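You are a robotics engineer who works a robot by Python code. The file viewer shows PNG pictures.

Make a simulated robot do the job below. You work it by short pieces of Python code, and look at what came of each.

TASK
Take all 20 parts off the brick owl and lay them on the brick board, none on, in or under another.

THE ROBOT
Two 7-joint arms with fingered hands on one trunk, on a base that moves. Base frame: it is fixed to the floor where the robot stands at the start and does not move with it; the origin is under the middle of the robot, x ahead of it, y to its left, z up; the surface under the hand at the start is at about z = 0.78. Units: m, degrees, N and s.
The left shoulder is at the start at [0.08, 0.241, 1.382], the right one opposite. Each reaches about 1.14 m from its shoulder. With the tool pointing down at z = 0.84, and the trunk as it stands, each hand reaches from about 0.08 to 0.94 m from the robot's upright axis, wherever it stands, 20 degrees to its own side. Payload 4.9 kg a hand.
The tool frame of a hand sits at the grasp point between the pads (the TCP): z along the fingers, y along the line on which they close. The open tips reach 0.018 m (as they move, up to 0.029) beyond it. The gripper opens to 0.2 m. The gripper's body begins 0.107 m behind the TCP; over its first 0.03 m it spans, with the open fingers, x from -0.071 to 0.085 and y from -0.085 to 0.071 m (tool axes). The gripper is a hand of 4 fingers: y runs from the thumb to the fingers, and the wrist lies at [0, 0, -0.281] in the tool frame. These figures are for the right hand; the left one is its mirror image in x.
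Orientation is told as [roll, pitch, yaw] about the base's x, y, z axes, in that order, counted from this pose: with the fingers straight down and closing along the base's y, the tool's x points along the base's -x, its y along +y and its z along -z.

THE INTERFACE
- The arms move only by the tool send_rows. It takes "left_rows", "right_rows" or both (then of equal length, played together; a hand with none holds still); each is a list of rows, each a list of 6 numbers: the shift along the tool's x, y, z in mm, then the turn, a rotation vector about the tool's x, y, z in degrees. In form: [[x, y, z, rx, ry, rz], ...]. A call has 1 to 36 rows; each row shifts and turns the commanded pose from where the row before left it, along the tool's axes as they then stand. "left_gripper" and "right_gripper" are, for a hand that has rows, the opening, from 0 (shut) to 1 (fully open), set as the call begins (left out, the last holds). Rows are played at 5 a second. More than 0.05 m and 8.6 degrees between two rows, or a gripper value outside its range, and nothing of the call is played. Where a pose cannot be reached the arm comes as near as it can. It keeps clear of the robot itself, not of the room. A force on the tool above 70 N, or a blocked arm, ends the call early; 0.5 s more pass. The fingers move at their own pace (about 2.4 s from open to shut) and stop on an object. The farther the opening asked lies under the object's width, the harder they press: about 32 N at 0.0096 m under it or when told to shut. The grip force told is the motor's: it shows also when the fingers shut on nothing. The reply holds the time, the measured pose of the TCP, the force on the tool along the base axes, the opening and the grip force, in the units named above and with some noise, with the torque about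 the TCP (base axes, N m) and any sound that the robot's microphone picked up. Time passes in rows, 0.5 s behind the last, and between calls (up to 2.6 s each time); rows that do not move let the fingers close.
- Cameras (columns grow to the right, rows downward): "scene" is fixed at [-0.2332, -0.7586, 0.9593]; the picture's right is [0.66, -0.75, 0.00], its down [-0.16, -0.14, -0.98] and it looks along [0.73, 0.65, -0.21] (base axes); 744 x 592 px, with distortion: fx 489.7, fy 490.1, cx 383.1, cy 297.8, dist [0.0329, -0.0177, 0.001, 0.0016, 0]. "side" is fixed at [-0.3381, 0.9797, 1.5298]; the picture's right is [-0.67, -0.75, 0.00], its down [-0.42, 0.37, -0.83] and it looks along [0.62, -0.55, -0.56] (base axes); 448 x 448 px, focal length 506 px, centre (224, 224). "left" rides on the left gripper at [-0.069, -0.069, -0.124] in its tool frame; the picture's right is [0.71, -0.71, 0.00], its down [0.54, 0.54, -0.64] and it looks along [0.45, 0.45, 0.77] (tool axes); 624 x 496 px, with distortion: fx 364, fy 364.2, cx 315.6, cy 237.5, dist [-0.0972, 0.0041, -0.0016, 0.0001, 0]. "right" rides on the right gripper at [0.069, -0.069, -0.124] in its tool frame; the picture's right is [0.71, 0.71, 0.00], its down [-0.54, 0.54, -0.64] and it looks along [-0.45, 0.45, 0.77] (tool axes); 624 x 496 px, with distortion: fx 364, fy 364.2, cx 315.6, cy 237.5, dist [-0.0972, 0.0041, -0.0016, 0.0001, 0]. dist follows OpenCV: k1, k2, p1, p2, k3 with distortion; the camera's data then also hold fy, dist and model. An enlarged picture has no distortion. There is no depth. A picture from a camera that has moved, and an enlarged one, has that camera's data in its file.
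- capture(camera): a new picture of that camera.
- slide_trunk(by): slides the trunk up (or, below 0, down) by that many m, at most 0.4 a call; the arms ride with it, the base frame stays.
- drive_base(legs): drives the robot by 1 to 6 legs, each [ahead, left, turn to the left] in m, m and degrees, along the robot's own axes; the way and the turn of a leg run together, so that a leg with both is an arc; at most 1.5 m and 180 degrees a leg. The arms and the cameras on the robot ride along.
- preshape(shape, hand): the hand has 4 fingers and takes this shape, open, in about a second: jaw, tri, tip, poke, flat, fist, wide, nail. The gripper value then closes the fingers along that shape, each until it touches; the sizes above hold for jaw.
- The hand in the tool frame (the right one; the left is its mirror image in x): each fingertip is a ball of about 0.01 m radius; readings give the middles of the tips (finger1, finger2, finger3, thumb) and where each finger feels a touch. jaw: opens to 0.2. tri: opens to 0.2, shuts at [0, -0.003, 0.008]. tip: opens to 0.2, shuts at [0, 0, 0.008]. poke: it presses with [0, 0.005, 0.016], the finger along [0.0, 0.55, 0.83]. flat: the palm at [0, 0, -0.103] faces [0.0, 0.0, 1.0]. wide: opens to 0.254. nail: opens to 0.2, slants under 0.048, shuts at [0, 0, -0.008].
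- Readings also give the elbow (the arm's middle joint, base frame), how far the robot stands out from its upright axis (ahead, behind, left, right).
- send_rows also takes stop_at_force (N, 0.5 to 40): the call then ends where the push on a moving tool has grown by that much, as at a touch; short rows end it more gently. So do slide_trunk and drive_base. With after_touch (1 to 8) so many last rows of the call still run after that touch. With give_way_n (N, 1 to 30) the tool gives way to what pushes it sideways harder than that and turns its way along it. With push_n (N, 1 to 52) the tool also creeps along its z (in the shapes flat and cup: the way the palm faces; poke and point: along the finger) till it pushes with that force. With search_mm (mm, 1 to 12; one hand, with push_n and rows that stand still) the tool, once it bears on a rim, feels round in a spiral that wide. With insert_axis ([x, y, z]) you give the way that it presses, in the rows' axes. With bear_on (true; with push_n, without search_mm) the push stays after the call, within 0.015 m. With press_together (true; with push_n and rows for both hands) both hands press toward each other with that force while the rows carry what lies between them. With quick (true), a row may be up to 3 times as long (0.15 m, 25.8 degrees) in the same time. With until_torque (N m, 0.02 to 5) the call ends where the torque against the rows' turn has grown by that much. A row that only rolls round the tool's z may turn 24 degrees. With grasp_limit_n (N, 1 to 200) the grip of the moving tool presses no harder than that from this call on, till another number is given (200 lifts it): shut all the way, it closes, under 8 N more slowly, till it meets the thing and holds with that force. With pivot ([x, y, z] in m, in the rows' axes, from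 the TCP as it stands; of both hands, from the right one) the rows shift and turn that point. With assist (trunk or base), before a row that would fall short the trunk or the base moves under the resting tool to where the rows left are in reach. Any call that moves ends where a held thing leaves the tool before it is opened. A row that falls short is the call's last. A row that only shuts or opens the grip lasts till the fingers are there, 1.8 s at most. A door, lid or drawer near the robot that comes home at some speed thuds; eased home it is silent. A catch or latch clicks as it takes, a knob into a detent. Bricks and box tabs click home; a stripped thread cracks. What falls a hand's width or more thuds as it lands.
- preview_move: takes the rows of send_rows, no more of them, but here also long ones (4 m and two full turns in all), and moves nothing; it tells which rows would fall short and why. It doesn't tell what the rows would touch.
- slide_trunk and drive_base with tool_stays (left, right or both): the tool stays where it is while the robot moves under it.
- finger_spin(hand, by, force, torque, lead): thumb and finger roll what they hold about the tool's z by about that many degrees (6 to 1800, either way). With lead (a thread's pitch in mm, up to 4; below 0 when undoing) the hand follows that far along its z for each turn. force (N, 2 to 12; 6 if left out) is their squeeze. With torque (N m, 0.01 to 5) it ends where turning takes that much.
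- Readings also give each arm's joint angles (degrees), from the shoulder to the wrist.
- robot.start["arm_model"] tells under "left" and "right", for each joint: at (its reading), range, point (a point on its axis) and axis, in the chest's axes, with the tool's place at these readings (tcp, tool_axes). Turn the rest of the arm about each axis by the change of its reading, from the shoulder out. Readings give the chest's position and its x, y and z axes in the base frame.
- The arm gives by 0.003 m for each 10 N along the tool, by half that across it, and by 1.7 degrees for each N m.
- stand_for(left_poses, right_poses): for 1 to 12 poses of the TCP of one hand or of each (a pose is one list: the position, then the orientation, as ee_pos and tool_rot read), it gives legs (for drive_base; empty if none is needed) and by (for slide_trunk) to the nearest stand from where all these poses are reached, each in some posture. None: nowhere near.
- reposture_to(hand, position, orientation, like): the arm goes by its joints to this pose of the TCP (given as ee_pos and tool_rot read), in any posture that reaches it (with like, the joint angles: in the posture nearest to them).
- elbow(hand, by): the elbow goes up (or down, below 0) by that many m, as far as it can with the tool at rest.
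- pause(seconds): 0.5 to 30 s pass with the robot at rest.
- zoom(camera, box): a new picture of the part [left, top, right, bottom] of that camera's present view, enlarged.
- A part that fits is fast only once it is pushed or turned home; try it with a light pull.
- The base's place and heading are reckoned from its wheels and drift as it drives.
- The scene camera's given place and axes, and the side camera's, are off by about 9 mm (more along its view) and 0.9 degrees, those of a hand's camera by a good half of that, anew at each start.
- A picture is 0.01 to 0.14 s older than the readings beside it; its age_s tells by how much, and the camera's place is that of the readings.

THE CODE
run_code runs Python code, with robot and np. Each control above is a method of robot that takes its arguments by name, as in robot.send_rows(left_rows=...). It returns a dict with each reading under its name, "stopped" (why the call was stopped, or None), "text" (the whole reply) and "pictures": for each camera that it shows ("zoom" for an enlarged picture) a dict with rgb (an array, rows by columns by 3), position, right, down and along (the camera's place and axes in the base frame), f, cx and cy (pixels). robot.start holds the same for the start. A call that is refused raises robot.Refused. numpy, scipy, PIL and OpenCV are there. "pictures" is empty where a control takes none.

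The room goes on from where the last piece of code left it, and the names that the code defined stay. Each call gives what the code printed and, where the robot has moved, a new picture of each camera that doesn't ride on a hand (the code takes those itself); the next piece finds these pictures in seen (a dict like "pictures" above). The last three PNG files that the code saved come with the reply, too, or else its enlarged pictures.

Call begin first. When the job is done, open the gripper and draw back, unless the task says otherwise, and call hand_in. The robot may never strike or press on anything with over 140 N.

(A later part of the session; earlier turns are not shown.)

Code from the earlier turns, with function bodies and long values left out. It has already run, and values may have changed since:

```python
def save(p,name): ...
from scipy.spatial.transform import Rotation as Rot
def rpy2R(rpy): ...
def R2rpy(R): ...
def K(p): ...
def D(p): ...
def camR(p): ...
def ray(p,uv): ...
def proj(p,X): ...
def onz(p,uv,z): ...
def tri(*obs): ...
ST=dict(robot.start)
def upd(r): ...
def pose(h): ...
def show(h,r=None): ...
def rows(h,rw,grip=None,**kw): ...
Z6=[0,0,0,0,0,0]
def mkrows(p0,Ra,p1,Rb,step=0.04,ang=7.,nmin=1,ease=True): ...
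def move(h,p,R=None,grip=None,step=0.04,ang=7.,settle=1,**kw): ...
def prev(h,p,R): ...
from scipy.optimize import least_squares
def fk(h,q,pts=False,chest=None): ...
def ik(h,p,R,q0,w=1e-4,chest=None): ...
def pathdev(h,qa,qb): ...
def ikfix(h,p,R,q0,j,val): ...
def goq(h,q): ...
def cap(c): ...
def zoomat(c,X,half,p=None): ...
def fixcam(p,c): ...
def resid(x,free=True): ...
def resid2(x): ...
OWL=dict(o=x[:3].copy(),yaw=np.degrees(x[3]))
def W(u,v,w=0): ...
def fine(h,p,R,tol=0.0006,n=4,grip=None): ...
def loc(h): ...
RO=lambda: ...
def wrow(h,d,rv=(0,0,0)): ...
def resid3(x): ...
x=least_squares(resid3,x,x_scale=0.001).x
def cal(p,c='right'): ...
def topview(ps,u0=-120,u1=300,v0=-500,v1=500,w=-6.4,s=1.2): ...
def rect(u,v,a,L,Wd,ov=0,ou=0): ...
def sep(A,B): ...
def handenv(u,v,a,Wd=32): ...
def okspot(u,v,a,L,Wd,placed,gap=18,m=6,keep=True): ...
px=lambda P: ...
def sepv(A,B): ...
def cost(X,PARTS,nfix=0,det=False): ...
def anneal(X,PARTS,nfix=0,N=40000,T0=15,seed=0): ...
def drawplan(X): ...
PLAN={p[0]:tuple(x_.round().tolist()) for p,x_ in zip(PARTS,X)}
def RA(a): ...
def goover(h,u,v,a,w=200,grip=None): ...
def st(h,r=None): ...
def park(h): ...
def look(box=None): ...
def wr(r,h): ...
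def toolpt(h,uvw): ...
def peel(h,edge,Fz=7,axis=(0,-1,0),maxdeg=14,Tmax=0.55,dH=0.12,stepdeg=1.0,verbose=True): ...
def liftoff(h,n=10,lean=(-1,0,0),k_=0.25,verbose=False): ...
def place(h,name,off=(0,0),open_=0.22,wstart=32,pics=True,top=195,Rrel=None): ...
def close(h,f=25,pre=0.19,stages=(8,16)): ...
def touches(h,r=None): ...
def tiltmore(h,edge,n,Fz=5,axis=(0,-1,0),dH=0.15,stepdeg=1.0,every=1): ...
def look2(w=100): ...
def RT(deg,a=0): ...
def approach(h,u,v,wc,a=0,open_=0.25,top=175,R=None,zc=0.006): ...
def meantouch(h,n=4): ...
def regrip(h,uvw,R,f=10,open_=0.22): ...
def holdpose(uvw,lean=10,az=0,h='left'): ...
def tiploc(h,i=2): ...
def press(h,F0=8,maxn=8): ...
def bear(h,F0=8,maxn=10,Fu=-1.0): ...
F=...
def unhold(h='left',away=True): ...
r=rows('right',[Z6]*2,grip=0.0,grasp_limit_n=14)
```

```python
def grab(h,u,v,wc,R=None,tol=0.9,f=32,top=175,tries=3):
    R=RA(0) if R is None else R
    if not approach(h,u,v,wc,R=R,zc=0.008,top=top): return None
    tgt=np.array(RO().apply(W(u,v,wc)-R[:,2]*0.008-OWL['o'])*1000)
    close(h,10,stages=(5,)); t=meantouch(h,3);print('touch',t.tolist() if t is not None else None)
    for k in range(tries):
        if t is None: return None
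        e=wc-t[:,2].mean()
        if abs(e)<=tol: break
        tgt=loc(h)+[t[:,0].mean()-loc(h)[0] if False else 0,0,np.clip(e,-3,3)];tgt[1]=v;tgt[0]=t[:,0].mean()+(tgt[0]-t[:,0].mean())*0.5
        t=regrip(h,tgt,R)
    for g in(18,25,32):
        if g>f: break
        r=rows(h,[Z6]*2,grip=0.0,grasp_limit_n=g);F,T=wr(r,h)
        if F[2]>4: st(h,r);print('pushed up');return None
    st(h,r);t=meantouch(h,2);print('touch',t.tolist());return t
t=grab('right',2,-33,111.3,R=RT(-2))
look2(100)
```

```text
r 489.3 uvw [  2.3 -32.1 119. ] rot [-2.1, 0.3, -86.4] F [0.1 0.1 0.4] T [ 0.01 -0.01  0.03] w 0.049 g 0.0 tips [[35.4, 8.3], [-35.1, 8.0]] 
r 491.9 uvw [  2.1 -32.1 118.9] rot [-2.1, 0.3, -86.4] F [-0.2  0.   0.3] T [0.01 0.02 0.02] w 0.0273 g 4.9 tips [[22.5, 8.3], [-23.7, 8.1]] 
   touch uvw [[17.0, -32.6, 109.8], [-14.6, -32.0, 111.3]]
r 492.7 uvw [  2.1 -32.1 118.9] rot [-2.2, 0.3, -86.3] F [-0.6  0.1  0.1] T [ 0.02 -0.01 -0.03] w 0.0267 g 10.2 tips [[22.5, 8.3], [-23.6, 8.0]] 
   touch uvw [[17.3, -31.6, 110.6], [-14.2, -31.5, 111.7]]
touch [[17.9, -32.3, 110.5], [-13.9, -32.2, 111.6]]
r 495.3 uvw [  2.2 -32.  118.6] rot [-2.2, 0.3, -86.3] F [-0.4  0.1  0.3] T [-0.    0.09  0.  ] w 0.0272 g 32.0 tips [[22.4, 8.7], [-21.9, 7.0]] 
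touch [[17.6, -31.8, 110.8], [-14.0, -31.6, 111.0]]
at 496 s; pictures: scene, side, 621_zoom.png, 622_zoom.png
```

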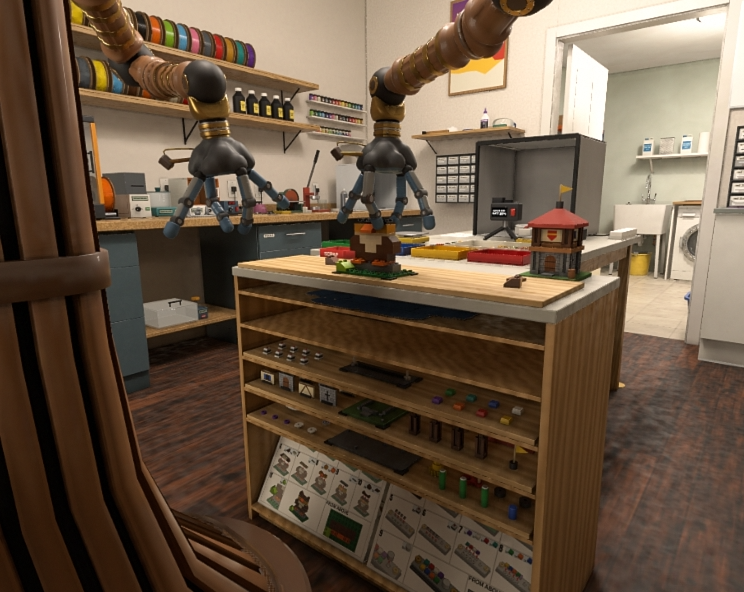

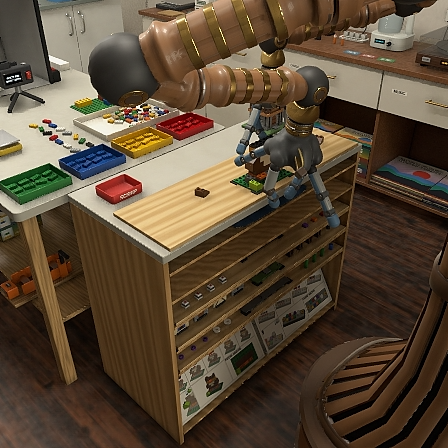

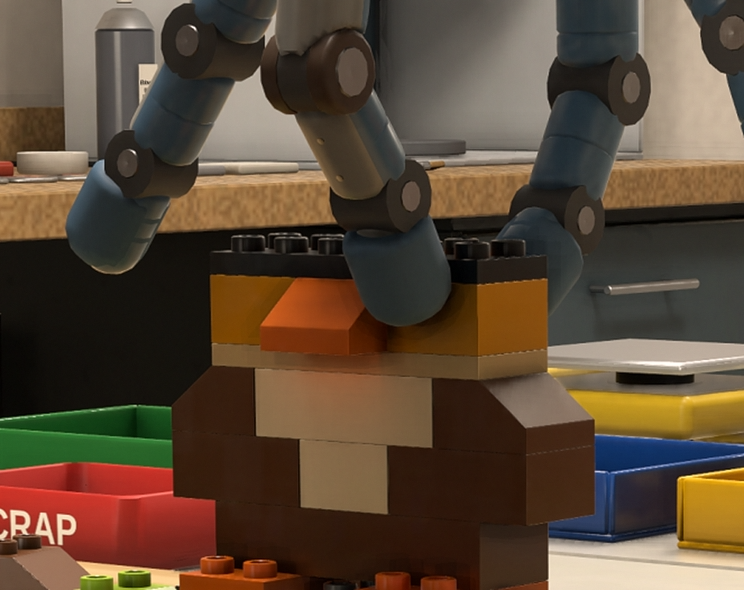

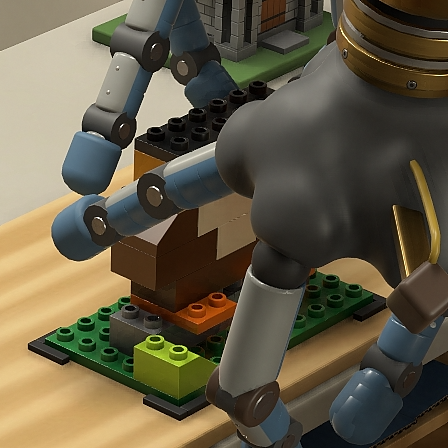

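```python
def tiltmore(h,edge,n,Fz=5,axis=(0,-1,0),dH=0.15,stepdeg=1.0,every=1,Tmax=0.7,stop_pop=False,wmax=None):
    ax=np.array(axis,float); lean=np.cross(ax,[0,0,1.])
    r=rows(h,[Z6,Z6]);F,T=wr(r,h);Mf=max(0,-T@ax)
    for k in range(n):
        M=max(0,-T@ax);Mf=0.5*Mf+0.5*M; Ft=lean*Mf/dH; Ft[2]=Fz
        d=np.clip((F-Ft)*[0.17,0.12,0.25],-1.2,1.2)
        r=rows(h,[wrow(h,d,ax*stepdeg),Z6,Z6],pivot=toolpt(h,edge));F,T=wr(r,h);t=touches(h,r)
        if k%every==every-1 or 'heard' in r['text'] or r['stopped']: st(h,r);print('     ',t)
        if r['stopped'] or -T@ax>Tmax or t is None or len(t)<2: print('halt');st(h,r);return 'halt'
        if wmax and max(q[2] for q in t)>wmax: print('high');return 'high'
        if stop_pop and 'pop' in r['text']: return 'pop'
    return 'end'
res=tiltmore('right',(-14,0,108.8),14,Fz=3,dH=0.085,stop_pop=True,wmax=116);print(res)
look2(100);zoomat('left',W(0,0,90),90)
```

```text
r 497.1 uvw [  2.1 -32.9 117.8] rot [-1.3, 0.6, -86.2] F [-1.3  0.5  0.1] T [ 0.02  0.11 -0.02] w 0.0273 g 32.2 tips [[21.4, 7.4], [-21.9, 7.0]] 
      [[17.8, -32.2, 111.4], [-12.9, -33.0, 111.5]]
r 497.8 uvw [  1.8 -32.6 117.7] rot [-0.2, 0.3, -86.2] F [-1.4 -0.1 -0.3] T [0.03 0.19 0.02] w 0.0275 g 32.0 tips [[21.4, 7.4], [-20.8, 7.1]] 
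      [[17.9, -32.6, 110.0], [-14.1, -33.2, 111.1]]
r 498.5 uvw [  0.9 -34.2 117.2] rot [0.7, 0.4, -86.2] F [-2.5 -0.1  0.9] T [-0.01  0.17  0.  ] w 0.0276 g 31.8 tips [[21.4, 7.4], [-20.8, 7.1]] 
      [[17.0, -34.1, 110.0], [-14.4, -34.4, 110.2]]
r 499.2 uvw [  1.  -34.3 117.4] rot [1.8, 0.1, -86.2] F [-2.  -0.5  0.1] T [-0.05  0.21 -0.02] w 0.0276 g 31.9 tips [[21.4, 7.4], [-20.8, 7.1]] 
      [[17.7, -34.3, 110.6], [-14.2, -33.9, 109.7]]
r 499.9 uvw [  0.5 -34.2 117.1] rot [2.6, 0.3, -86.1] F [-3.  -0.5  0.4] T [ 0.02  0.26 -0.03] w 0.0276 g 32.4 tips [[21.4, 7.4], [-20.8, 7.1]] 
      [[16.9, -34.1, 110.7], [-14.6, -34.2, 109.4]]
r 500.6 uvw [  0.5 -33.3 116.9] rot [3.6, 0.5, -86.1] F [-3.7 -0.9  1.5] T [-0.02  0.25  0.02] w 0.0274 g 32.1 tips [[21.4, 7.4], [-20.8, 7.1]] 
      [[16.7, -32.9, 110.5], [-14.0, -33.4, 109.1]]
r 501.3 uvw [  0.2 -33.3 116.8] rot [4.4, 0.4, -86.3] F [-3.2 -0.   1.4] T [-0.02  0.32  0.01] w 0.0274 g 32.0 tips [[21.4, 7.4], [-20.8, 7.1]] 
      [[17.7, -33.7, 109.9], [-13.4, -33.1, 108.6]]
r 502.0 uvw [  0.  -33.3 116.8] rot [5.3, 0.2, -86.1] F [-2.8 -0.8  1.5] T [0.03 0.32 0.  ] w 0.0274 g 31.8 tips [[23.3, 7.3], [-20.8, 7.1]] 
      [[16.8, -33.7, 109.8], [-13.8, -33.3, 108.7]]
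r 502.7 uvw [ -1.  -32.9 116.1] rot [6.5, 0.5, -86.1] F [-3.7 -0.5  1.8] T [0.02 0.31 0.  ] w 0.0274 g 31.6 tips [[23.3, 7.3], [-20.8, 7.1]] 
      [[16.4, -32.6, 109.6], [-15.4, -32.7, 107.5]]
r 503.6 uvw [ -1.2 -33.  116.2] rot [7.3, 0.3, -86.2] F [-3.5  0.5  1.9] T [ 0.04  0.34 -0.04] w 0.0273 g 32.1 tips [[23.3, 7.3], [-20.8, 7.1]] 
      [[16.4, -32.5, 110.6], [-14.6, -32.6, 107.1]]
r 504.3 uvw [ -1.5 -32.9 116.1] rot [8.4, 0.5, -86.1] F [-3.2 -0.5  3.7] T [0.01 0.35 0.  ] w 0.0274 g 32.1 tips [[23.3, 7.3], [-20.8, 7.1]] 
      [[16.1, -33.4, 111.4], [-15.8, -33.3, 107.1]]
r 505.0 uvw [ -1.4 -32.9 116.4] rot [9.1, 0.3, -86.1] F [-5.3 -0.4  2.2] T [-0.01  0.39 -0.01] w 0.0274 g 32.0 tips [[22.0, 8.0], [-20.8, 7.1]] 
      [[16.4, -32.6, 111.1], [-15.1, -32.2, 107.4]]
r 505.8 uvw [ -0.6 -33.3 116.9] rot [10.1, 0.4, -86.1] F [-3.2 -0.4  3.9] T [-0.01  0.38 -0.02] w 0.0273 g 32.4 tips [[22.8, 7.7], [-20.1, 7.0]] 
      [[18.4, -33.5, 112.4], [-14.2, -34.1, 107.9]]
r 506.5 uvw [ -0.8 -33.3 117.2] rot [11.3, 0.5, -86.1] F [-3.3 -0.1  2.4] T [ 0.02  0.42 -0.04] w 0.0269 g 32.2 tips [[22.2, 7.3], [-20.4, 7.3]] 
      [[17.6, -33.7, 113.1], [-14.7, -33.8, 107.4]]
end
at 507 s; pictures: scene, side, 639_zoom.png, 640_zoom.png, 642_zoom.png
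```

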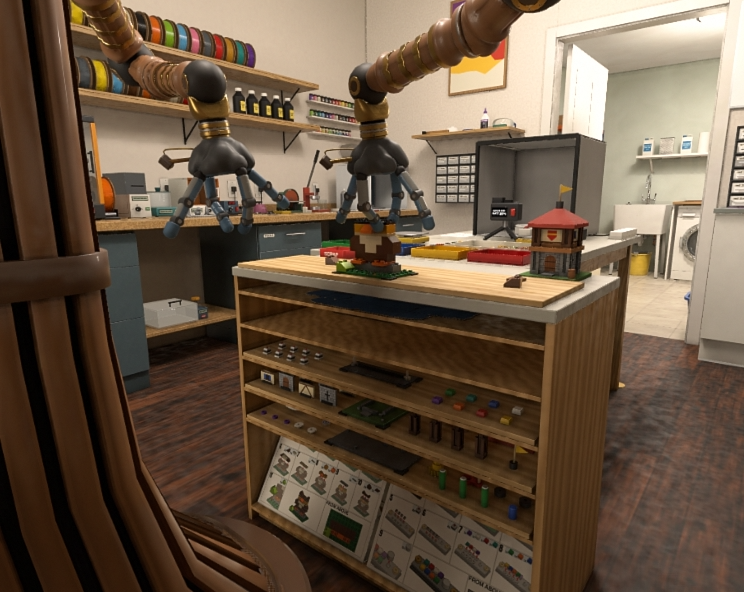

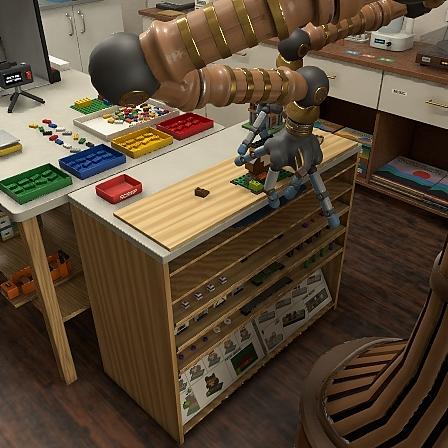

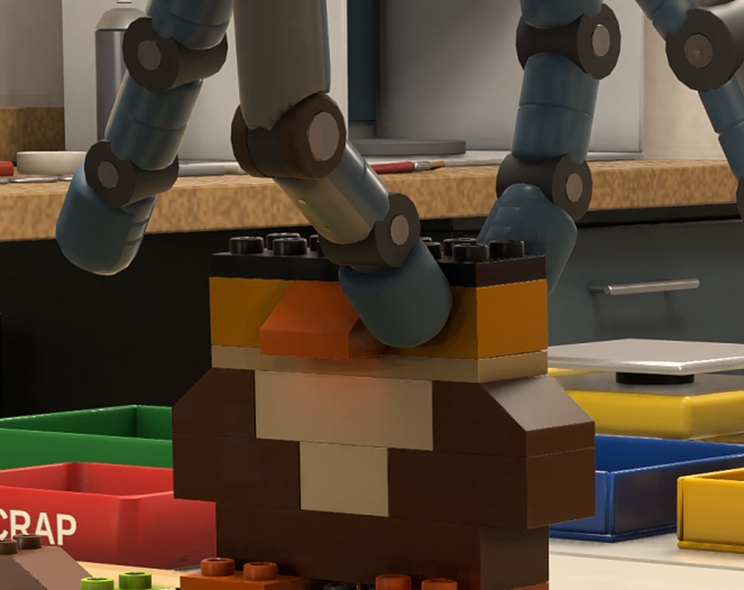

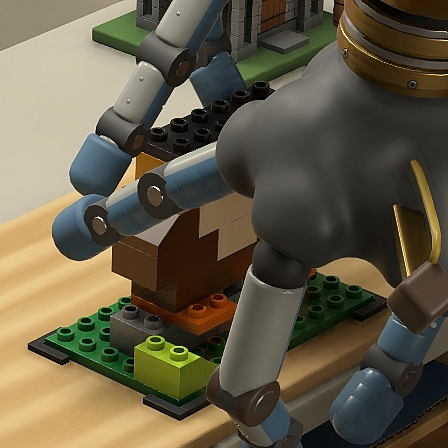

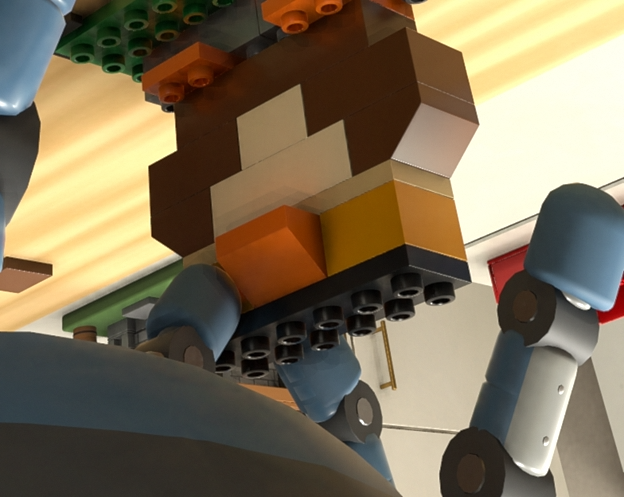

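```python
res=tiltmore('right',(-14,0,108.8),6,Fz=3,dH=0.085,stop_pop=True,wmax=115.5);print(res)
look2(100);zoomat('left',W(0,0,90),90)
```

```text
r 507.9 uvw [ -1.8 -33.1 118.3] rot [12.1, 0.1, -86.0] F [-3.2 -0.   1.7] T [0.03 0.47 0.01] w 0.0269 g 32.4 tips [[22.2, 7.3], [-20.4, 7.3]] ['heard: pop, pop']
      [[15.7, -33.2, 115.2], [-14.6, -32.7, 108.9]]
pop
at 508 s; pictures: scene, side, 646_zoom.png, 647_zoom.png, 649_zoom.png
```

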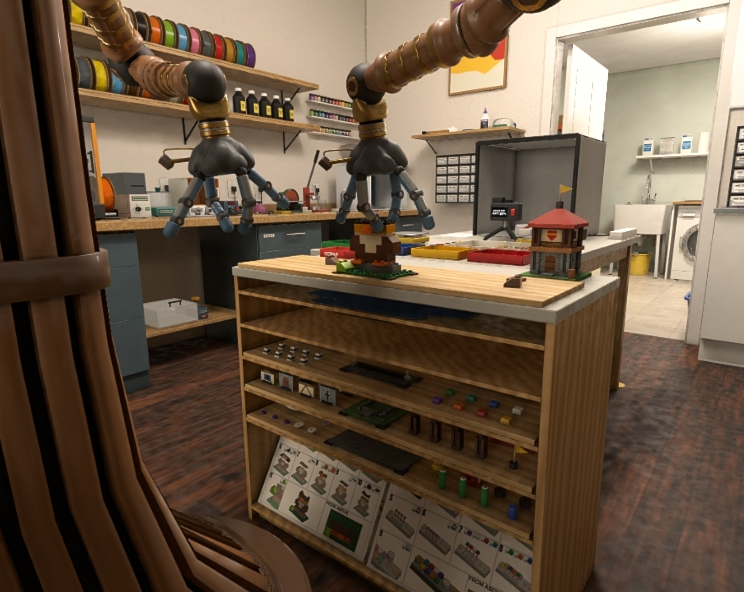

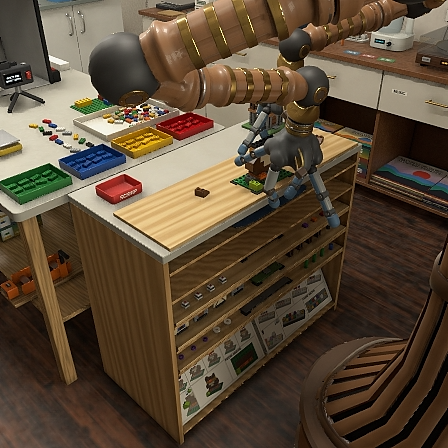

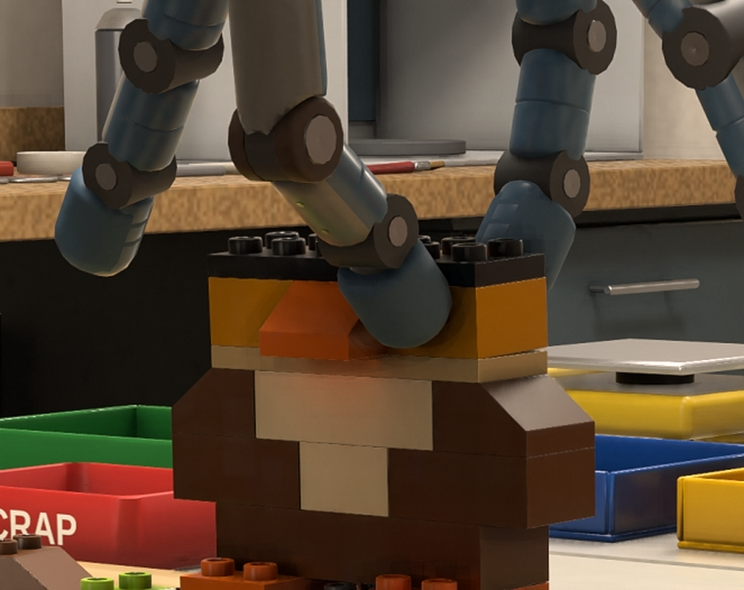

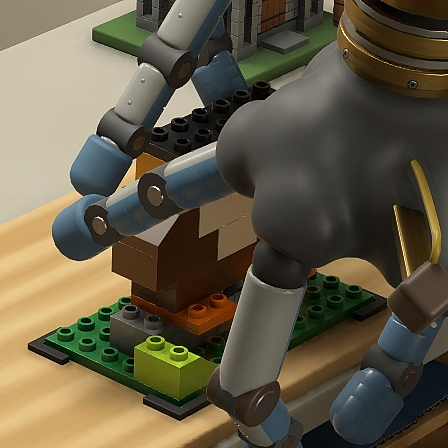

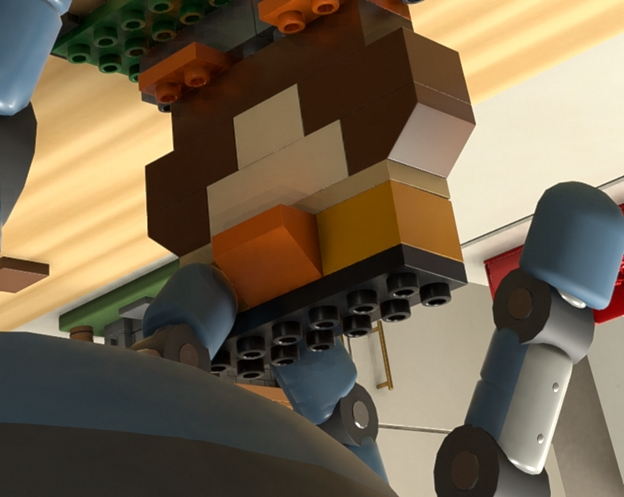

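```python
r=rows('right',[Z6]*2,grip=0.0,grasp_limit_n=8);st('right',r)
t=regrip('right',(-1.5,-34,114.6),RT(13),open_=0.24)
for g in(18,25,32):
    r=rows('right',[Z6]*2,grip=0.0,grasp_limit_n=g);F,T=st('right',r);print('    ',touches('right'))
look2(100);zoomat('left',W(0,0,90),90)
```

```text
r 508.8 uvw [ -0.8 -33.1 118.1] rot [12.4, 0.3, -86.1] F [-3.5 -0.3  2.7] T [ 0.01  0.23 -0.02] w 0.0264 g 10.0 tips [[22.2, 6.9], [-22.5, 8.6]] 
r 513.2 uvw [ -1.3 -34.  114.6] rot [13.1, 0.1, -86.4] F [-0.3 -0.3 -0.1] T [-0.   -0.02 -0.03] w 0.0473 g 0.1 tips [[32.6, 8.6], [-33.7, 9.1]] 
r 516.0 uvw [ -2.  -35.1 114.2] rot [13.0, 0.1, -86.4] F [-0.3  0.   0.1] T [-0.02  0.04  0.02] w 0.0268 g 4.8 tips [[23.7, 7.4], [-22.4, 7.9]] 
   touch uvw [[16.4, -35.0, 111.4], [-15.4, -35.0, 100.3]]
r 516.8 uvw [ -1.9 -35.1 114.2] rot [13.0, 0.1, -86.4] F [-0.9  0.1  0. ] T [0.   0.07 0.  ] w 0.0256 g 10.3 tips [[23.7, 7.4], [-22.4, 7.9]] 
   touch uvw [[16.3, -35.2, 111.6], [-15.6, -35.4, 100.8]]
[[ 15.9 -35.2 111.2]
 [-15.4 -34.9 101. ]]
r 518.6 uvw [ -1.8 -35.  113.8] rot [13.0, 0.1, -86.4] F [-0.7  0.2 -0.2] T [0.01 0.06 0.01] w 0.0267 g 18.1 tips [[23.7, 7.4], [-21.8, 7.6]] 
     [[16.8, -35.2, 110.6], [-13.9, -34.9, 100.4]]
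r 519.1 uvw [ -2.  -34.9 113.8] rot [12.8, 0.2, -86.5] F [-0.8  0.1 -0.1] T [-0.    0.13  0.  ] w 0.0265 g 25.1 tips [[23.2, 7.9], [-21.8, 7.6]] ['heard: click']
     [[15.5, -35.2, 110.3], [-14.6, -33.9, 101.8]]
r 519.6 uvw [ -2.  -34.9 113.7] rot [12.8, 0.2, -86.5] F [-0.8  0.3 -0.3] T [0.   0.15 0.01] w 0.0266 g 32.1 tips [[23.2, 7.9], [-20.4, 7.5]] 
     [[16.2, -34.8, 110.9], [-14.9, -34.7, 101.3]]
at 520 s; pictures: scene, side, 666_zoom.png, 667_zoom.png, 669_zoom.png
```

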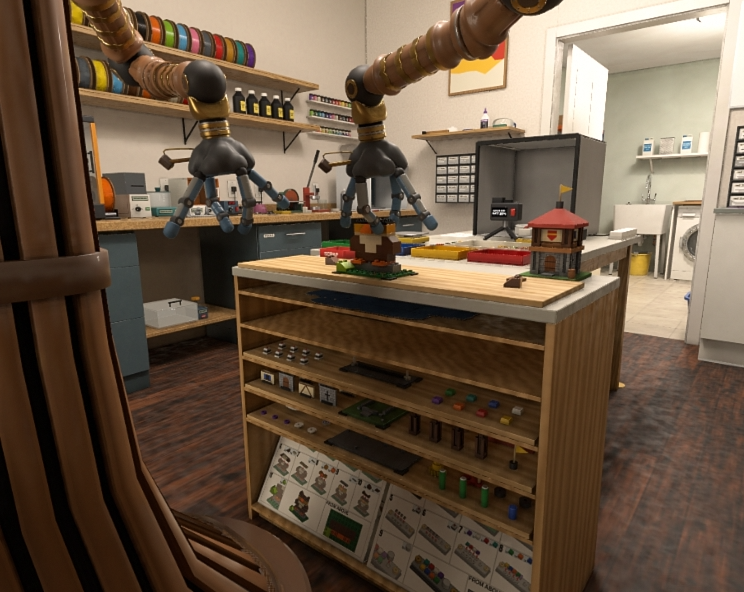

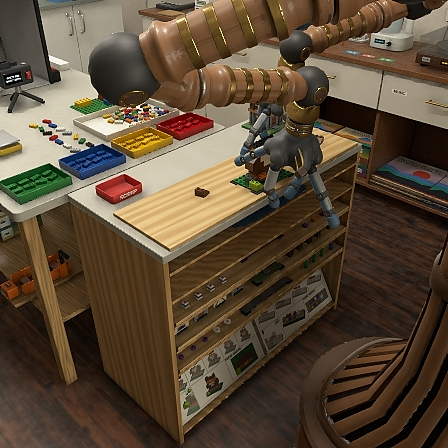

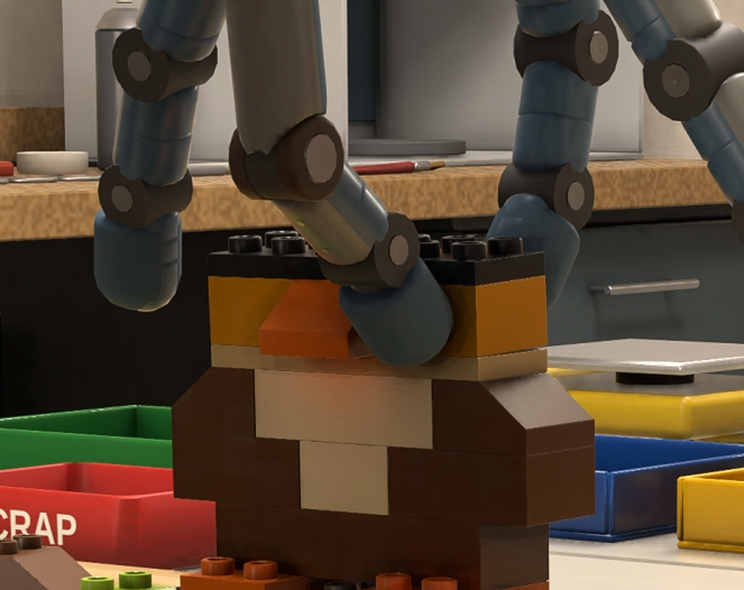

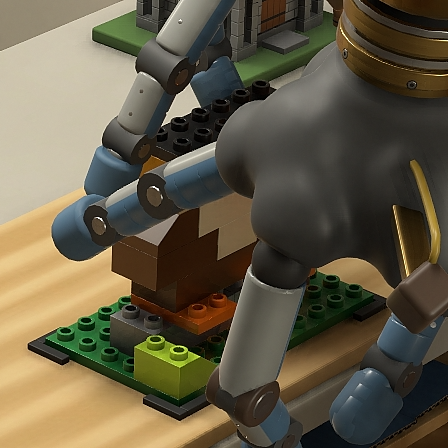

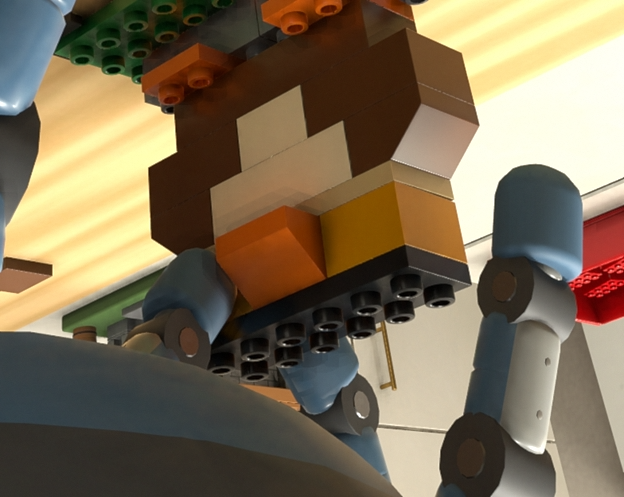

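```python
print(ST['right_fingertips'])
res=tiltmore('right',(-15,0,89.6),14,Fz=3,dH=0.10,wmax=119);print(res)
look2(100);zoomat('left',W(0,0,90),90)
```

```text
[[0.1158, 0.0006, 0.0072], [-0.0004, 0.0232, 0.0079], [-0.1244, 0.0003, 0.0022], [0.0003, -0.0204, 0.0075]]
r 520.8 uvw [ -2.2 -34.1 113.8] rot [13.7, 0.2, -86.4] F [-1.8  1.   0. ] T [-0.01  0.22  0.01] w 0.0265 g 31.7 tips [[23.2, 7.9], [-20.4, 7.5]] 
      [[16.4, -33.4, 111.2], [-15.0, -33.5, 100.8]]
r 521.7 uvw [ -2.5 -33.7 113.8] rot [14.5, 0.0, -86.3] F [-2.2 -0.1 -0. ] T [-0.03  0.32  0.  ] w 0.0264 g 32.3 tips [[23.2, 7.9], [-20.4, 7.5]] 
      [[15.5, -33.2, 111.2], [-15.2, -33.2, 101.4]]
r 522.5 uvw [ -3.6 -33.5 114. ] rot [15.6, 0.2, -86.3] F [-2.3 -0.7  0.4] T [-0.03  0.29  0.02] w 0.0264 g 32.2 tips [[23.2, 7.9], [-20.4, 7.5]] 
      [[14.8, -32.2, 112.3], [-16.3, -32.9, 101.2]]
r 523.4 uvw [ -3.9 -33.4 113.7] rot [16.5, 0.1, -86.3] F [-2.3 -0.3  1.2] T [0.02 0.4  0.03] w 0.0268 g 31.7 tips [[24.1, 7.6], [-20.4, 7.5]] 
      [[15.0, -33.0, 112.4], [-16.4, -33.3, 101.4]]
r 524.1 uvw [ -3.1 -35.  113. ] rot [17.6, 0.2, -86.3] F [-2.3  0.1  2. ] T [-0.04  0.37  0.03] w 0.0268 g 32.3 tips [[24.1, 7.6], [-20.4, 7.5]] 
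      [[16.5, -35.3, 111.8], [-14.3, -34.5, 99.3]]
r 525.0 uvw [ -3.1 -35.  112.8] rot [18.5, 0.3, -86.2] F [-1.7 -0.2  2.7] T [0.02 0.36 0.03] w 0.0268 g 32.3 tips [[24.1, 7.6], [-20.4, 7.5]] 
      [[16.3, -34.6, 111.4], [-14.6, -35.3, 100.1]]
r 525.9 uvw [ -3.6 -35.1 113.1] rot [19.6, 0.3, -86.2] F [-1.9 -0.3  2. ] T [-0.01  0.39  0.01] w 0.0268 g 32.1 tips [[24.1, 7.6], [-20.4, 7.5]] 
      [[15.4, -35.1, 113.0], [-14.4, -35.3, 100.7]]
r 526.6 uvw [ -4.7 -34.3 113.7] rot [20.5, 0.3, -86.4] F [-1.8  0.9  3.5] T [0.04 0.44 0.  ] w 0.0267 g 31.7 tips [[24.1, 7.6], [-20.4, 7.5]] 
      [[15.0, -34.4, 113.1], [-16.1, -34.3, 100.9]]
r 527.3 uvw [ -5.  -34.3 114. ] rot [21.4, 0.3, -86.5] F [-2.7  0.4  3.1] T [-0.03  0.43 -0.03] w 0.0268 g 31.0 tips [[24.1, 7.6], [-20.4, 7.5]] 
      [[14.1, -34.5, 113.8], [-16.3, -35.0, 100.2]]
r 528.0 uvw [ -5.1 -34.1 114.2] rot [22.1, 0.1, -86.3] F [-3.4  0.1  2.9] T [-0.01  0.41  0.02] w 0.0268 g 31.8 tips [[24.1, 7.6], [-20.4, 7.5]] 
      [[14.5, -33.8, 114.2], [-15.2, -34.4, 100.1]]
r 528.7 uvw [ -4.7 -34.1 114.9] rot [23.6, 0.3, -86.2] F [-3.9  0.2  3.8] T [0.02 0.21 0.  ] w 0.0269 g 32.3 tips [[22.5, 7.6], [-22.3, 7.4]] 
      [[13.2, -34.1, 116.6], [-16.4, -34.5, 100.4]]
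r 529.4 uvw [ -4.8 -34.  115. ] rot [24.5, 0.0, -86.4] F [-4.4 -0.7  5.2] T [-0.01  0.29  0.02] w 0.0269 g 32.0 tips [[22.5, 7.6], [-22.3, 7.4]] ['heard: click']
      [[13.6, -34.0, 116.2], [-15.0, -33.5, 100.1]]
r 530.3 uvw [ -5.2 -34.  115.4] rot [26.0, 0.1, -86.3] F [-3.3 -0.4  3.5] T [0.01 0.25 0.03] w 0.027 g 32.4 tips [[21.6, 6.9], [-22.3, 7.4]] 
      [[11.9, -33.6, 117.2], [-15.6, -34.8, 100.4]]
r 531.0 uvw [ -7.4 -34.8 115.9] rot [26.8, 0.3, -86.3] F [-2.3 -0.6  4.6] T [-0.04  0.21  0.02] w 0.027 g 31.9 tips [[21.6, 6.9], [-22.3, 7.4]] 
      [[10.1, -35.7, 118.4], [-17.3, -34.9, 99.8]]
end
at 531 s; pictures: scene, side, 686_zoom.png, 687_zoom.png, 689_zoom.png
```

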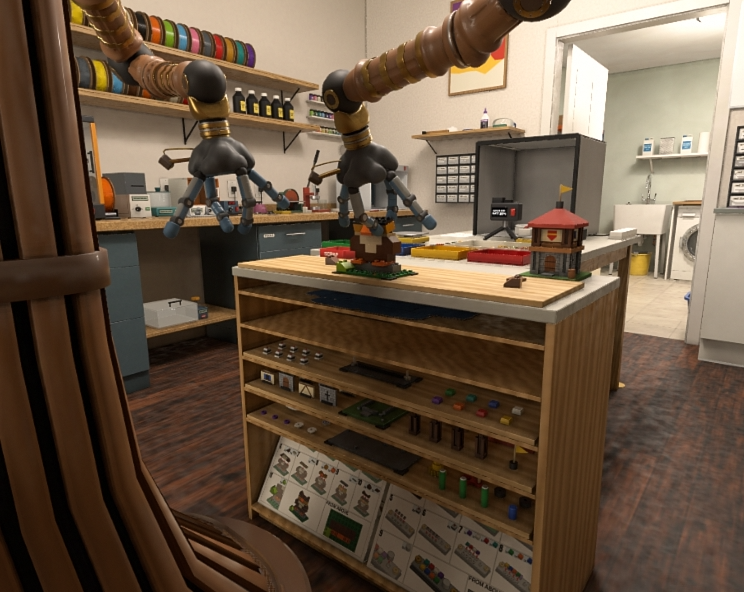

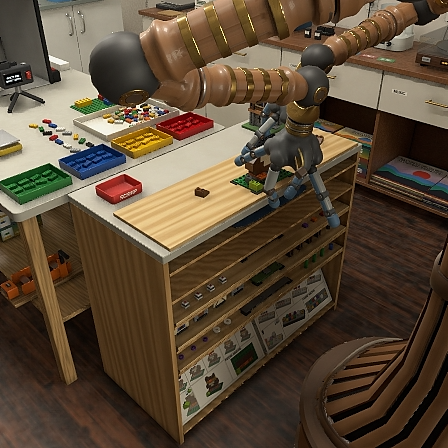

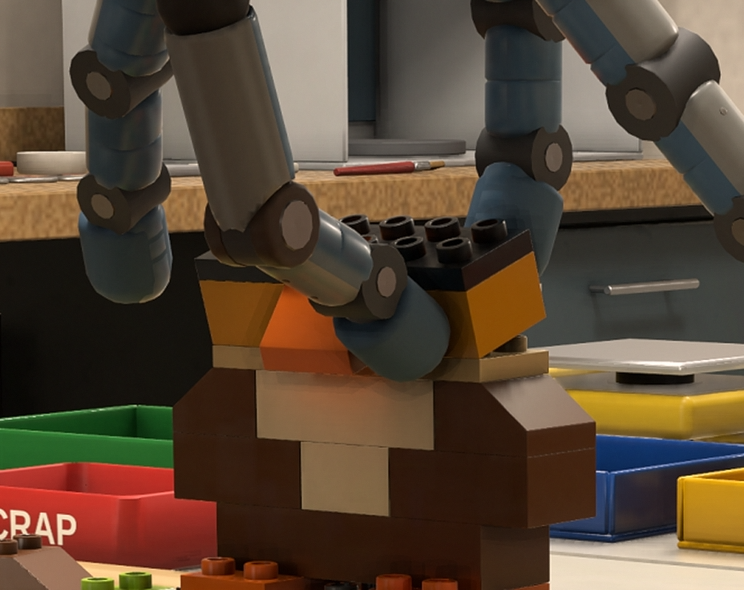

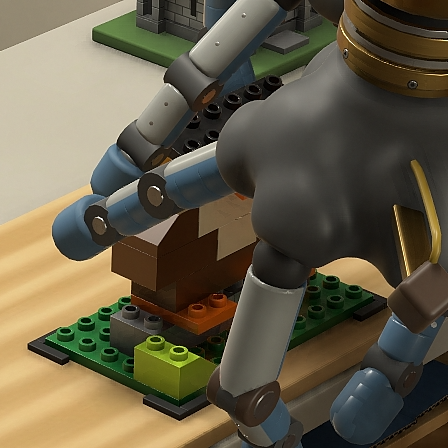

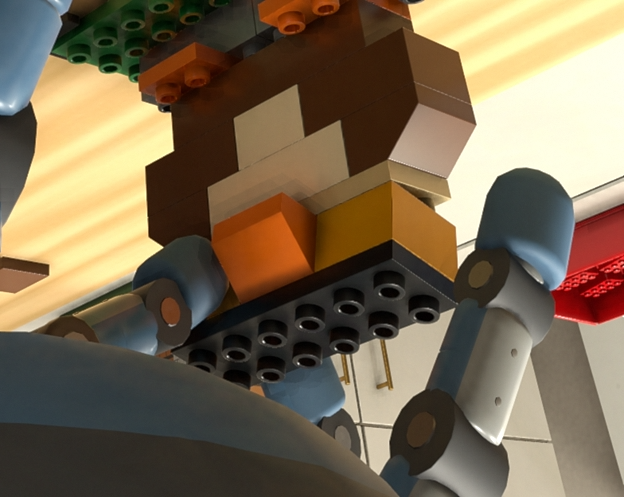

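```python
res=tiltmore('right',(-15,0,89.6),6,Fz=3,dH=0.10,stepdeg=1.3);print(res)
ok=liftoff('right',verbose=True)
look2(100);zoomat('left',W(0,0,90),90)
```

```text
r 532.3 uvw [ -7.1 -33.5 116.8] rot [28.3, 0.4, -86.3] F [-1.8  0.4  3.7] T [ 0.04  0.08 -0.02] w 0.0276 g 32.0 tips [[21.6, 5.7], [-23.2, 8.4]] 
      [[8.1, -33.4, 119.0], [-18.6, -33.2, 101.1]]
r 533.0 uvw [ -8.4 -34.5 116.4] rot [29.6, 0.3, -86.3] F [-1.6 -1.   5.4] T [ 0.    0.07 -0.05] w 0.0276 g 32.0 tips [[21.6, 5.7], [-23.2, 8.4]] 
      [[6.6, -34.4, 119.3], [-19.0, -34.7, 100.6]]
r 533.7 uvw [ -8.9 -34.6 116.7] rot [30.9, 0.0, -86.3] F [-2.  -0.1  2.1] T [0.02 0.05 0.  ] w 0.0277 g 33.1 tips [[21.6, 5.7], [-23.2, 8.4]] 
      [[6.4, -34.6, 120.5], [-18.3, -34.0, 99.7]]
r 534.4 uvw [ -9.3 -34.7 117. ] rot [32.1, 0.1, -86.3] F [-1.1  0.5  1.5] T [-0.04  0.01  0.03] w 0.0277 g 32.3 tips [[21.6, 5.7], [-23.2, 8.4]] 
      [[5.9, -34.4, 120.2], [-19.8, -34.3, 99.6]]
r 535.2 uvw [ -9.8 -34.8 117. ] rot [33.6, 0.3, -86.2] F [-1.9  0.9  1.7] T [ 0.03  0.05 -0.01] w 0.0277 g 32.0 tips [[21.6, 5.7], [-23.2, 8.4]] 
      [[5.7, -34.6, 120.9], [-18.6, -34.8, 99.5]]
r 536.1 uvw [-10.9 -34.4 117.1] rot [34.9, 0.2, -86.2] F [-0.9  1.2  1.6] T [-0.02  0.04  0.01] w 0.0275 g 32.1 tips [[21.6, 5.7], [-23.2, 8.4]] 
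      [[4.4, -34.2, 120.7], [-18.3, -33.9, 99.7]]
end
r 537.3 uvw [-10.9 -34.4 117.3] rot [34.9, 0.2, -86.2] F [-0.9  0.1 -0.2] T [-0.01 -0.02 -0.02] w 0.0277 g 33.0 tips [[22.5, 6.0], [-22.4, 8.1]] 
r 538.0 uvw [-11.3 -33.4 118.1] rot [35.1, 0.2, -86.2] F [ 0.1 -0.1 -0. ] T [0.   0.01 0.  ] w 0.0276 g 32.0 tips [[22.1, 7.1], [-22.4, 8.1]] 
r 538.7 uvw [-11.9 -34.4 119.5] rot [35.1, 0.2, -86.2] F [-0.1  0.1  0.2] T [-0.02  0.   -0.02] w 0.0276 g 31.9 tips [[22.1, 7.1], [-22.4, 8.1]] 
r 539.5 uvw [-11.5 -34.1 121.5] rot [35.1, 0.2, -86.2] F [-0.  -0.1 -0.2] T [-0.01  0.02 -0.01] w 0.0277 g 32.3 tips [[23.0, 7.6], [-21.5, 7.3]] 
r 540.3 uvw [-10.6 -33.6 123.2] rot [35.1, 0.2, -86.2] F [-0.   0.1  0. ] T [-0.04  0.03  0.02] w 0.0277 g 32.4 tips [[23.0, 7.6], [-21.5, 7.3]] 
r 541.0 uvw [-12.  -34.8 124.7] rot [35.1, 0.2, -86.2] F [-0.1  0.2 -0.6] T [-0.02 -0.01 -0.01] w 0.0277 g 32.4 tips [[23.0, 7.6], [-21.5, 7.3]] 
r 541.7 uvw [-11.7 -34.8 124.9] rot [35.1, 0.2, -86.2] F [-0.  -0.  -0.3] T [-0.   -0.01  0.01] w 0.0277 g 31.9 tips [[23.0, 7.6], [-21.5, 7.3]] 
r 541.7 uvw [-11.7 -34.8 124.9] rot [35.1, 0.2, -86.2] F [-0.  -0.  -0.3] T [-0.   -0.01  0.01] w 0.0277 g 31.9 tips [[23.0, 7.6], [-21.5, 7.3]]
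at 542 s; pictures: scene, side, 706_zoom.png, 707_zoom.png, 709_zoom.png
```

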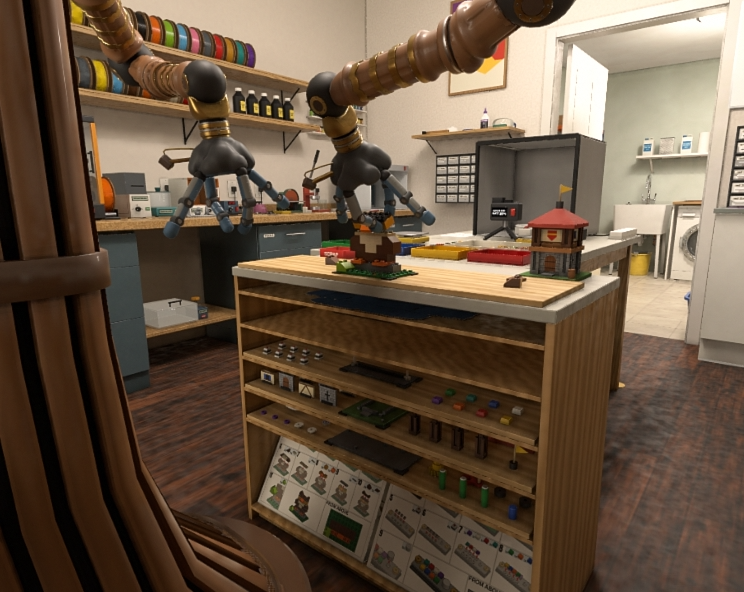

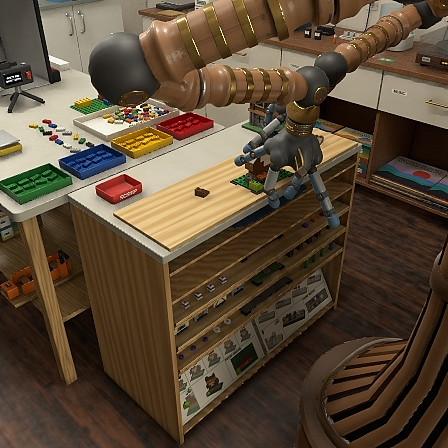

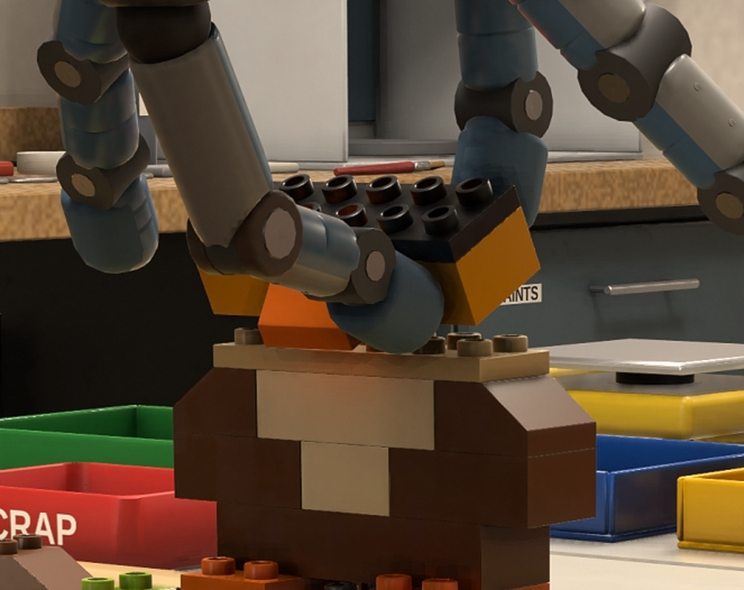

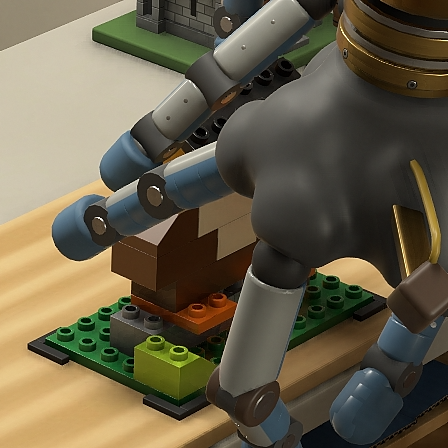

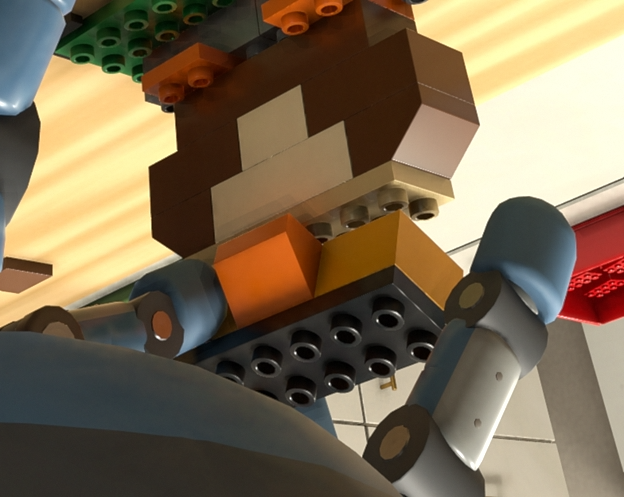

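```python
move('right',W(-12,-35,170),None,step=0.015,settle=0)
park('left')
move('right',W(20,-35,250),RA(0),step=0.02,ang=4,settle=4);st('right');print(ST['right_fingertips'],ST.get('right_touch'))
p,R=pose('right')
ZC=zoomat('right',p+R@[0.03,0,0.01],150);ZCpose=pose('right')
zoomat('scene',p+R@[0.03,0,0.03],70);zoomat('side',p+R@[0.03,0,0.03],60)
```

```text
r 552.2 uvw [ 19.9 -37.  250.9] rot [0.1, 0.2, -86.0] F [-0.2 -0.4 -0.1] T [-0.05  0.    0.03] w 0.0271 g 32.0 tips [[22.7, 7.4], [-21.5, 7.3]] 
[[0.1158, 0.0006, 0.0072], [-0.0002, 0.0227, 0.0074], [-0.1244, 0.0003, 0.0022], [0.0004, -0.0215, 0.0073]] [None, [0.0002, 0.0174, 0.0071], None, [-0.0001, -0.0146, 0.0081]]
at 552 s; pictures: scene, side, 716_zoom.png, 718_zoom.png, 720_zoom.png
```

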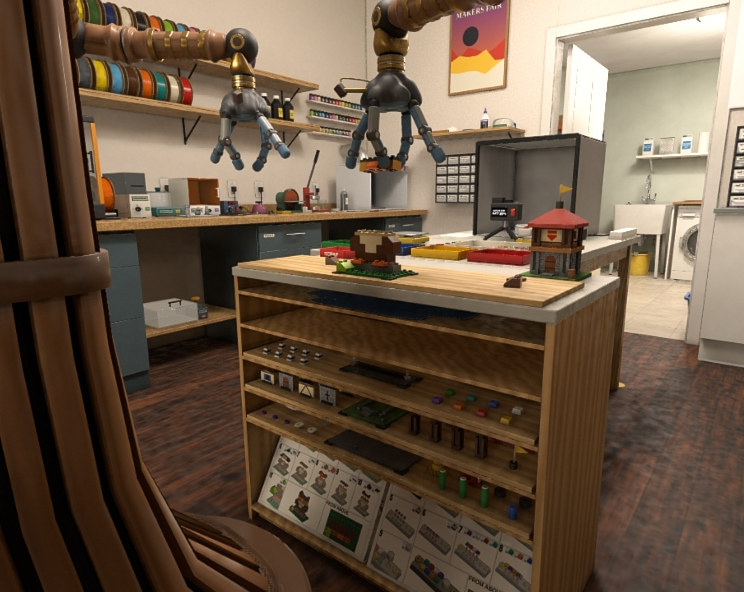

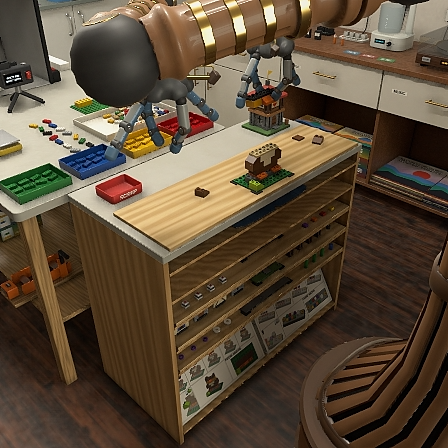

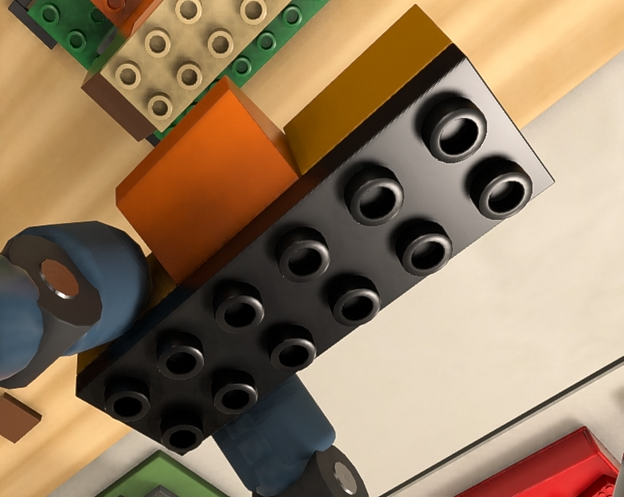

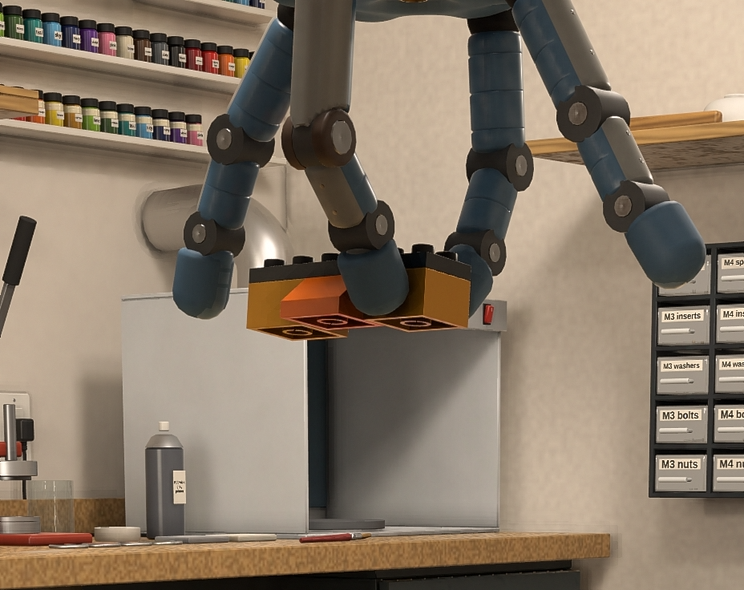

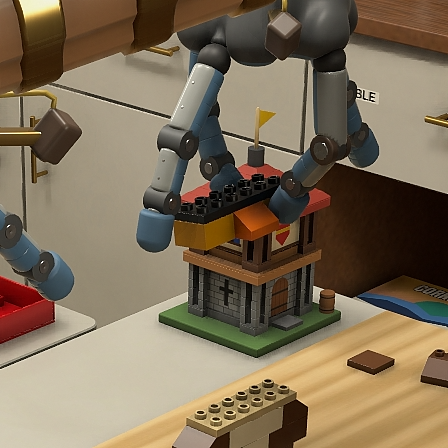

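```python
def resid3(x): return np.r_[resid2(x),(x[2]-0.8006)/5e-4]
x=least_squares(resid3,x,x_scale=0.001).x; CAL={'right':x[6:12].copy()}; print(x[:12])
def pnp(p,pts,X0,Rinit):
    uv=np.array([a for a,b in pts],float);M=np.array([b for a,b in pts],float)/1000
    def f(y): return (proj(p,M@(Rot.from_rotvec(y[3:]).as_matrix()@Rinit).T+y[:3])-uv).ravel()
    s=least_squares(f,np.r_[X0,0,0,0],x_scale=0.001);print('rms',np.sqrt(np.mean(s.fun**2)).round(2))
    return s.x[:3],Rot.from_rotvec(s.x[3:]).as_matrix()@Rinit
sw=10.0
pts=[(a,(-8,v_,sw)) for a,v_ in zip([(127,404),(180,360),(239,312),(303,260),(375,199),(457,132)],range(-40,41,16))]+[(a,(8,v_,sw)) for a,v_ in zip([(183,438),(235,398),(293,353),(355,306),(425,254),(503,193)],range(-40,41,16))]
pts+=[((466,57),(-16,48,6.4)),((555,181),(16,48,6.4)),((415,4),(-16,48,-19.2)),((76,397),(-16,-48,6.4))]
p,R=ZCpose
Xc,Rc=pnp(cal(ZC),pts,p,RO().inv().as_matrix())
CH=(R.T@(Xc-p),R.T@Rc)   # chunk in the right tool frame
print(CH[0]*1000,'\n',CH[1])
for q in ST['right_touch']:
    if q: print('touch in chunk',CH[1].T@(np.array(q)-CH[0])*1000)
T2C=np.array([[0,1,0],[1,0,0],[0,0,-1.]]) # tool axes in a part's frame for a grip from the top
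T2B=np.array([[0,1,0],[-1,0,0],[0,0,1.]]) # from below
def chunk():
    p,R=pose('right');return p+R@CH[0],R@CH[1]
def Rx(d): return Rot.from_euler('x',d,degrees=True).as_matrix()
RcW=Rx(90);XcW=np.array([0.60,-0.02,1.08])
Rr=RcW@CH[1].T;pr=XcW-Rr@CH[0];print(pr,R2rpy(Rr));print(prev('right',pr,Rr))
Rl=RcW@T2B;pl=XcW+RcW@[0,0.033,-0.10];print(pl,R2rpy(Rl));print(prev('left',pl,Rl))
```

```text
[ 0.5971 -0.0023  0.8006  0.0666  0.016   1.0006  0.0065 -0.0016  0.0032 -0.0056  0.001   0.006 ]
rms 1.1
[31.1873  1.3896  5.2755] 
 [[-0.0056  0.9993  0.0374]
 [ 0.9929  0.0011  0.1193]
 [ 0.1192  0.0378 -0.9922]]
touch in chunk [ 16.2868 -30.8787  -1.0608]
touch in chunk [-15.3639 -31.1754  -5.8813]
[ 0.5982 -0.0239  1.0486] [178.3548  87.8301  81.5051]
every row is in reach
right fingertips at the last pose, as now bent (base frame): [[0.599, -0.021, 1.165], [0.622, -0.019, 1.049], [0.599, -0.015, 0.925], [0.578, -0.013, 1.049]]
solution.py:74: UserWarning: Gimbal lock detected. Setting third angle to zero since it is not possible to uniquely determine all angles.
[0.6   0.08  1.113] [-90. -90.   0.]
every row is in reach
left fingertips at the last pose, as now bent (base frame): [[0.6, 0.094, 1.26], [0.624, 0.073, 1.114], [0.601, 0.094, 0.968], [0.575, 0.073, 1.114]]
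at 552 s; pictures: scene, side
```

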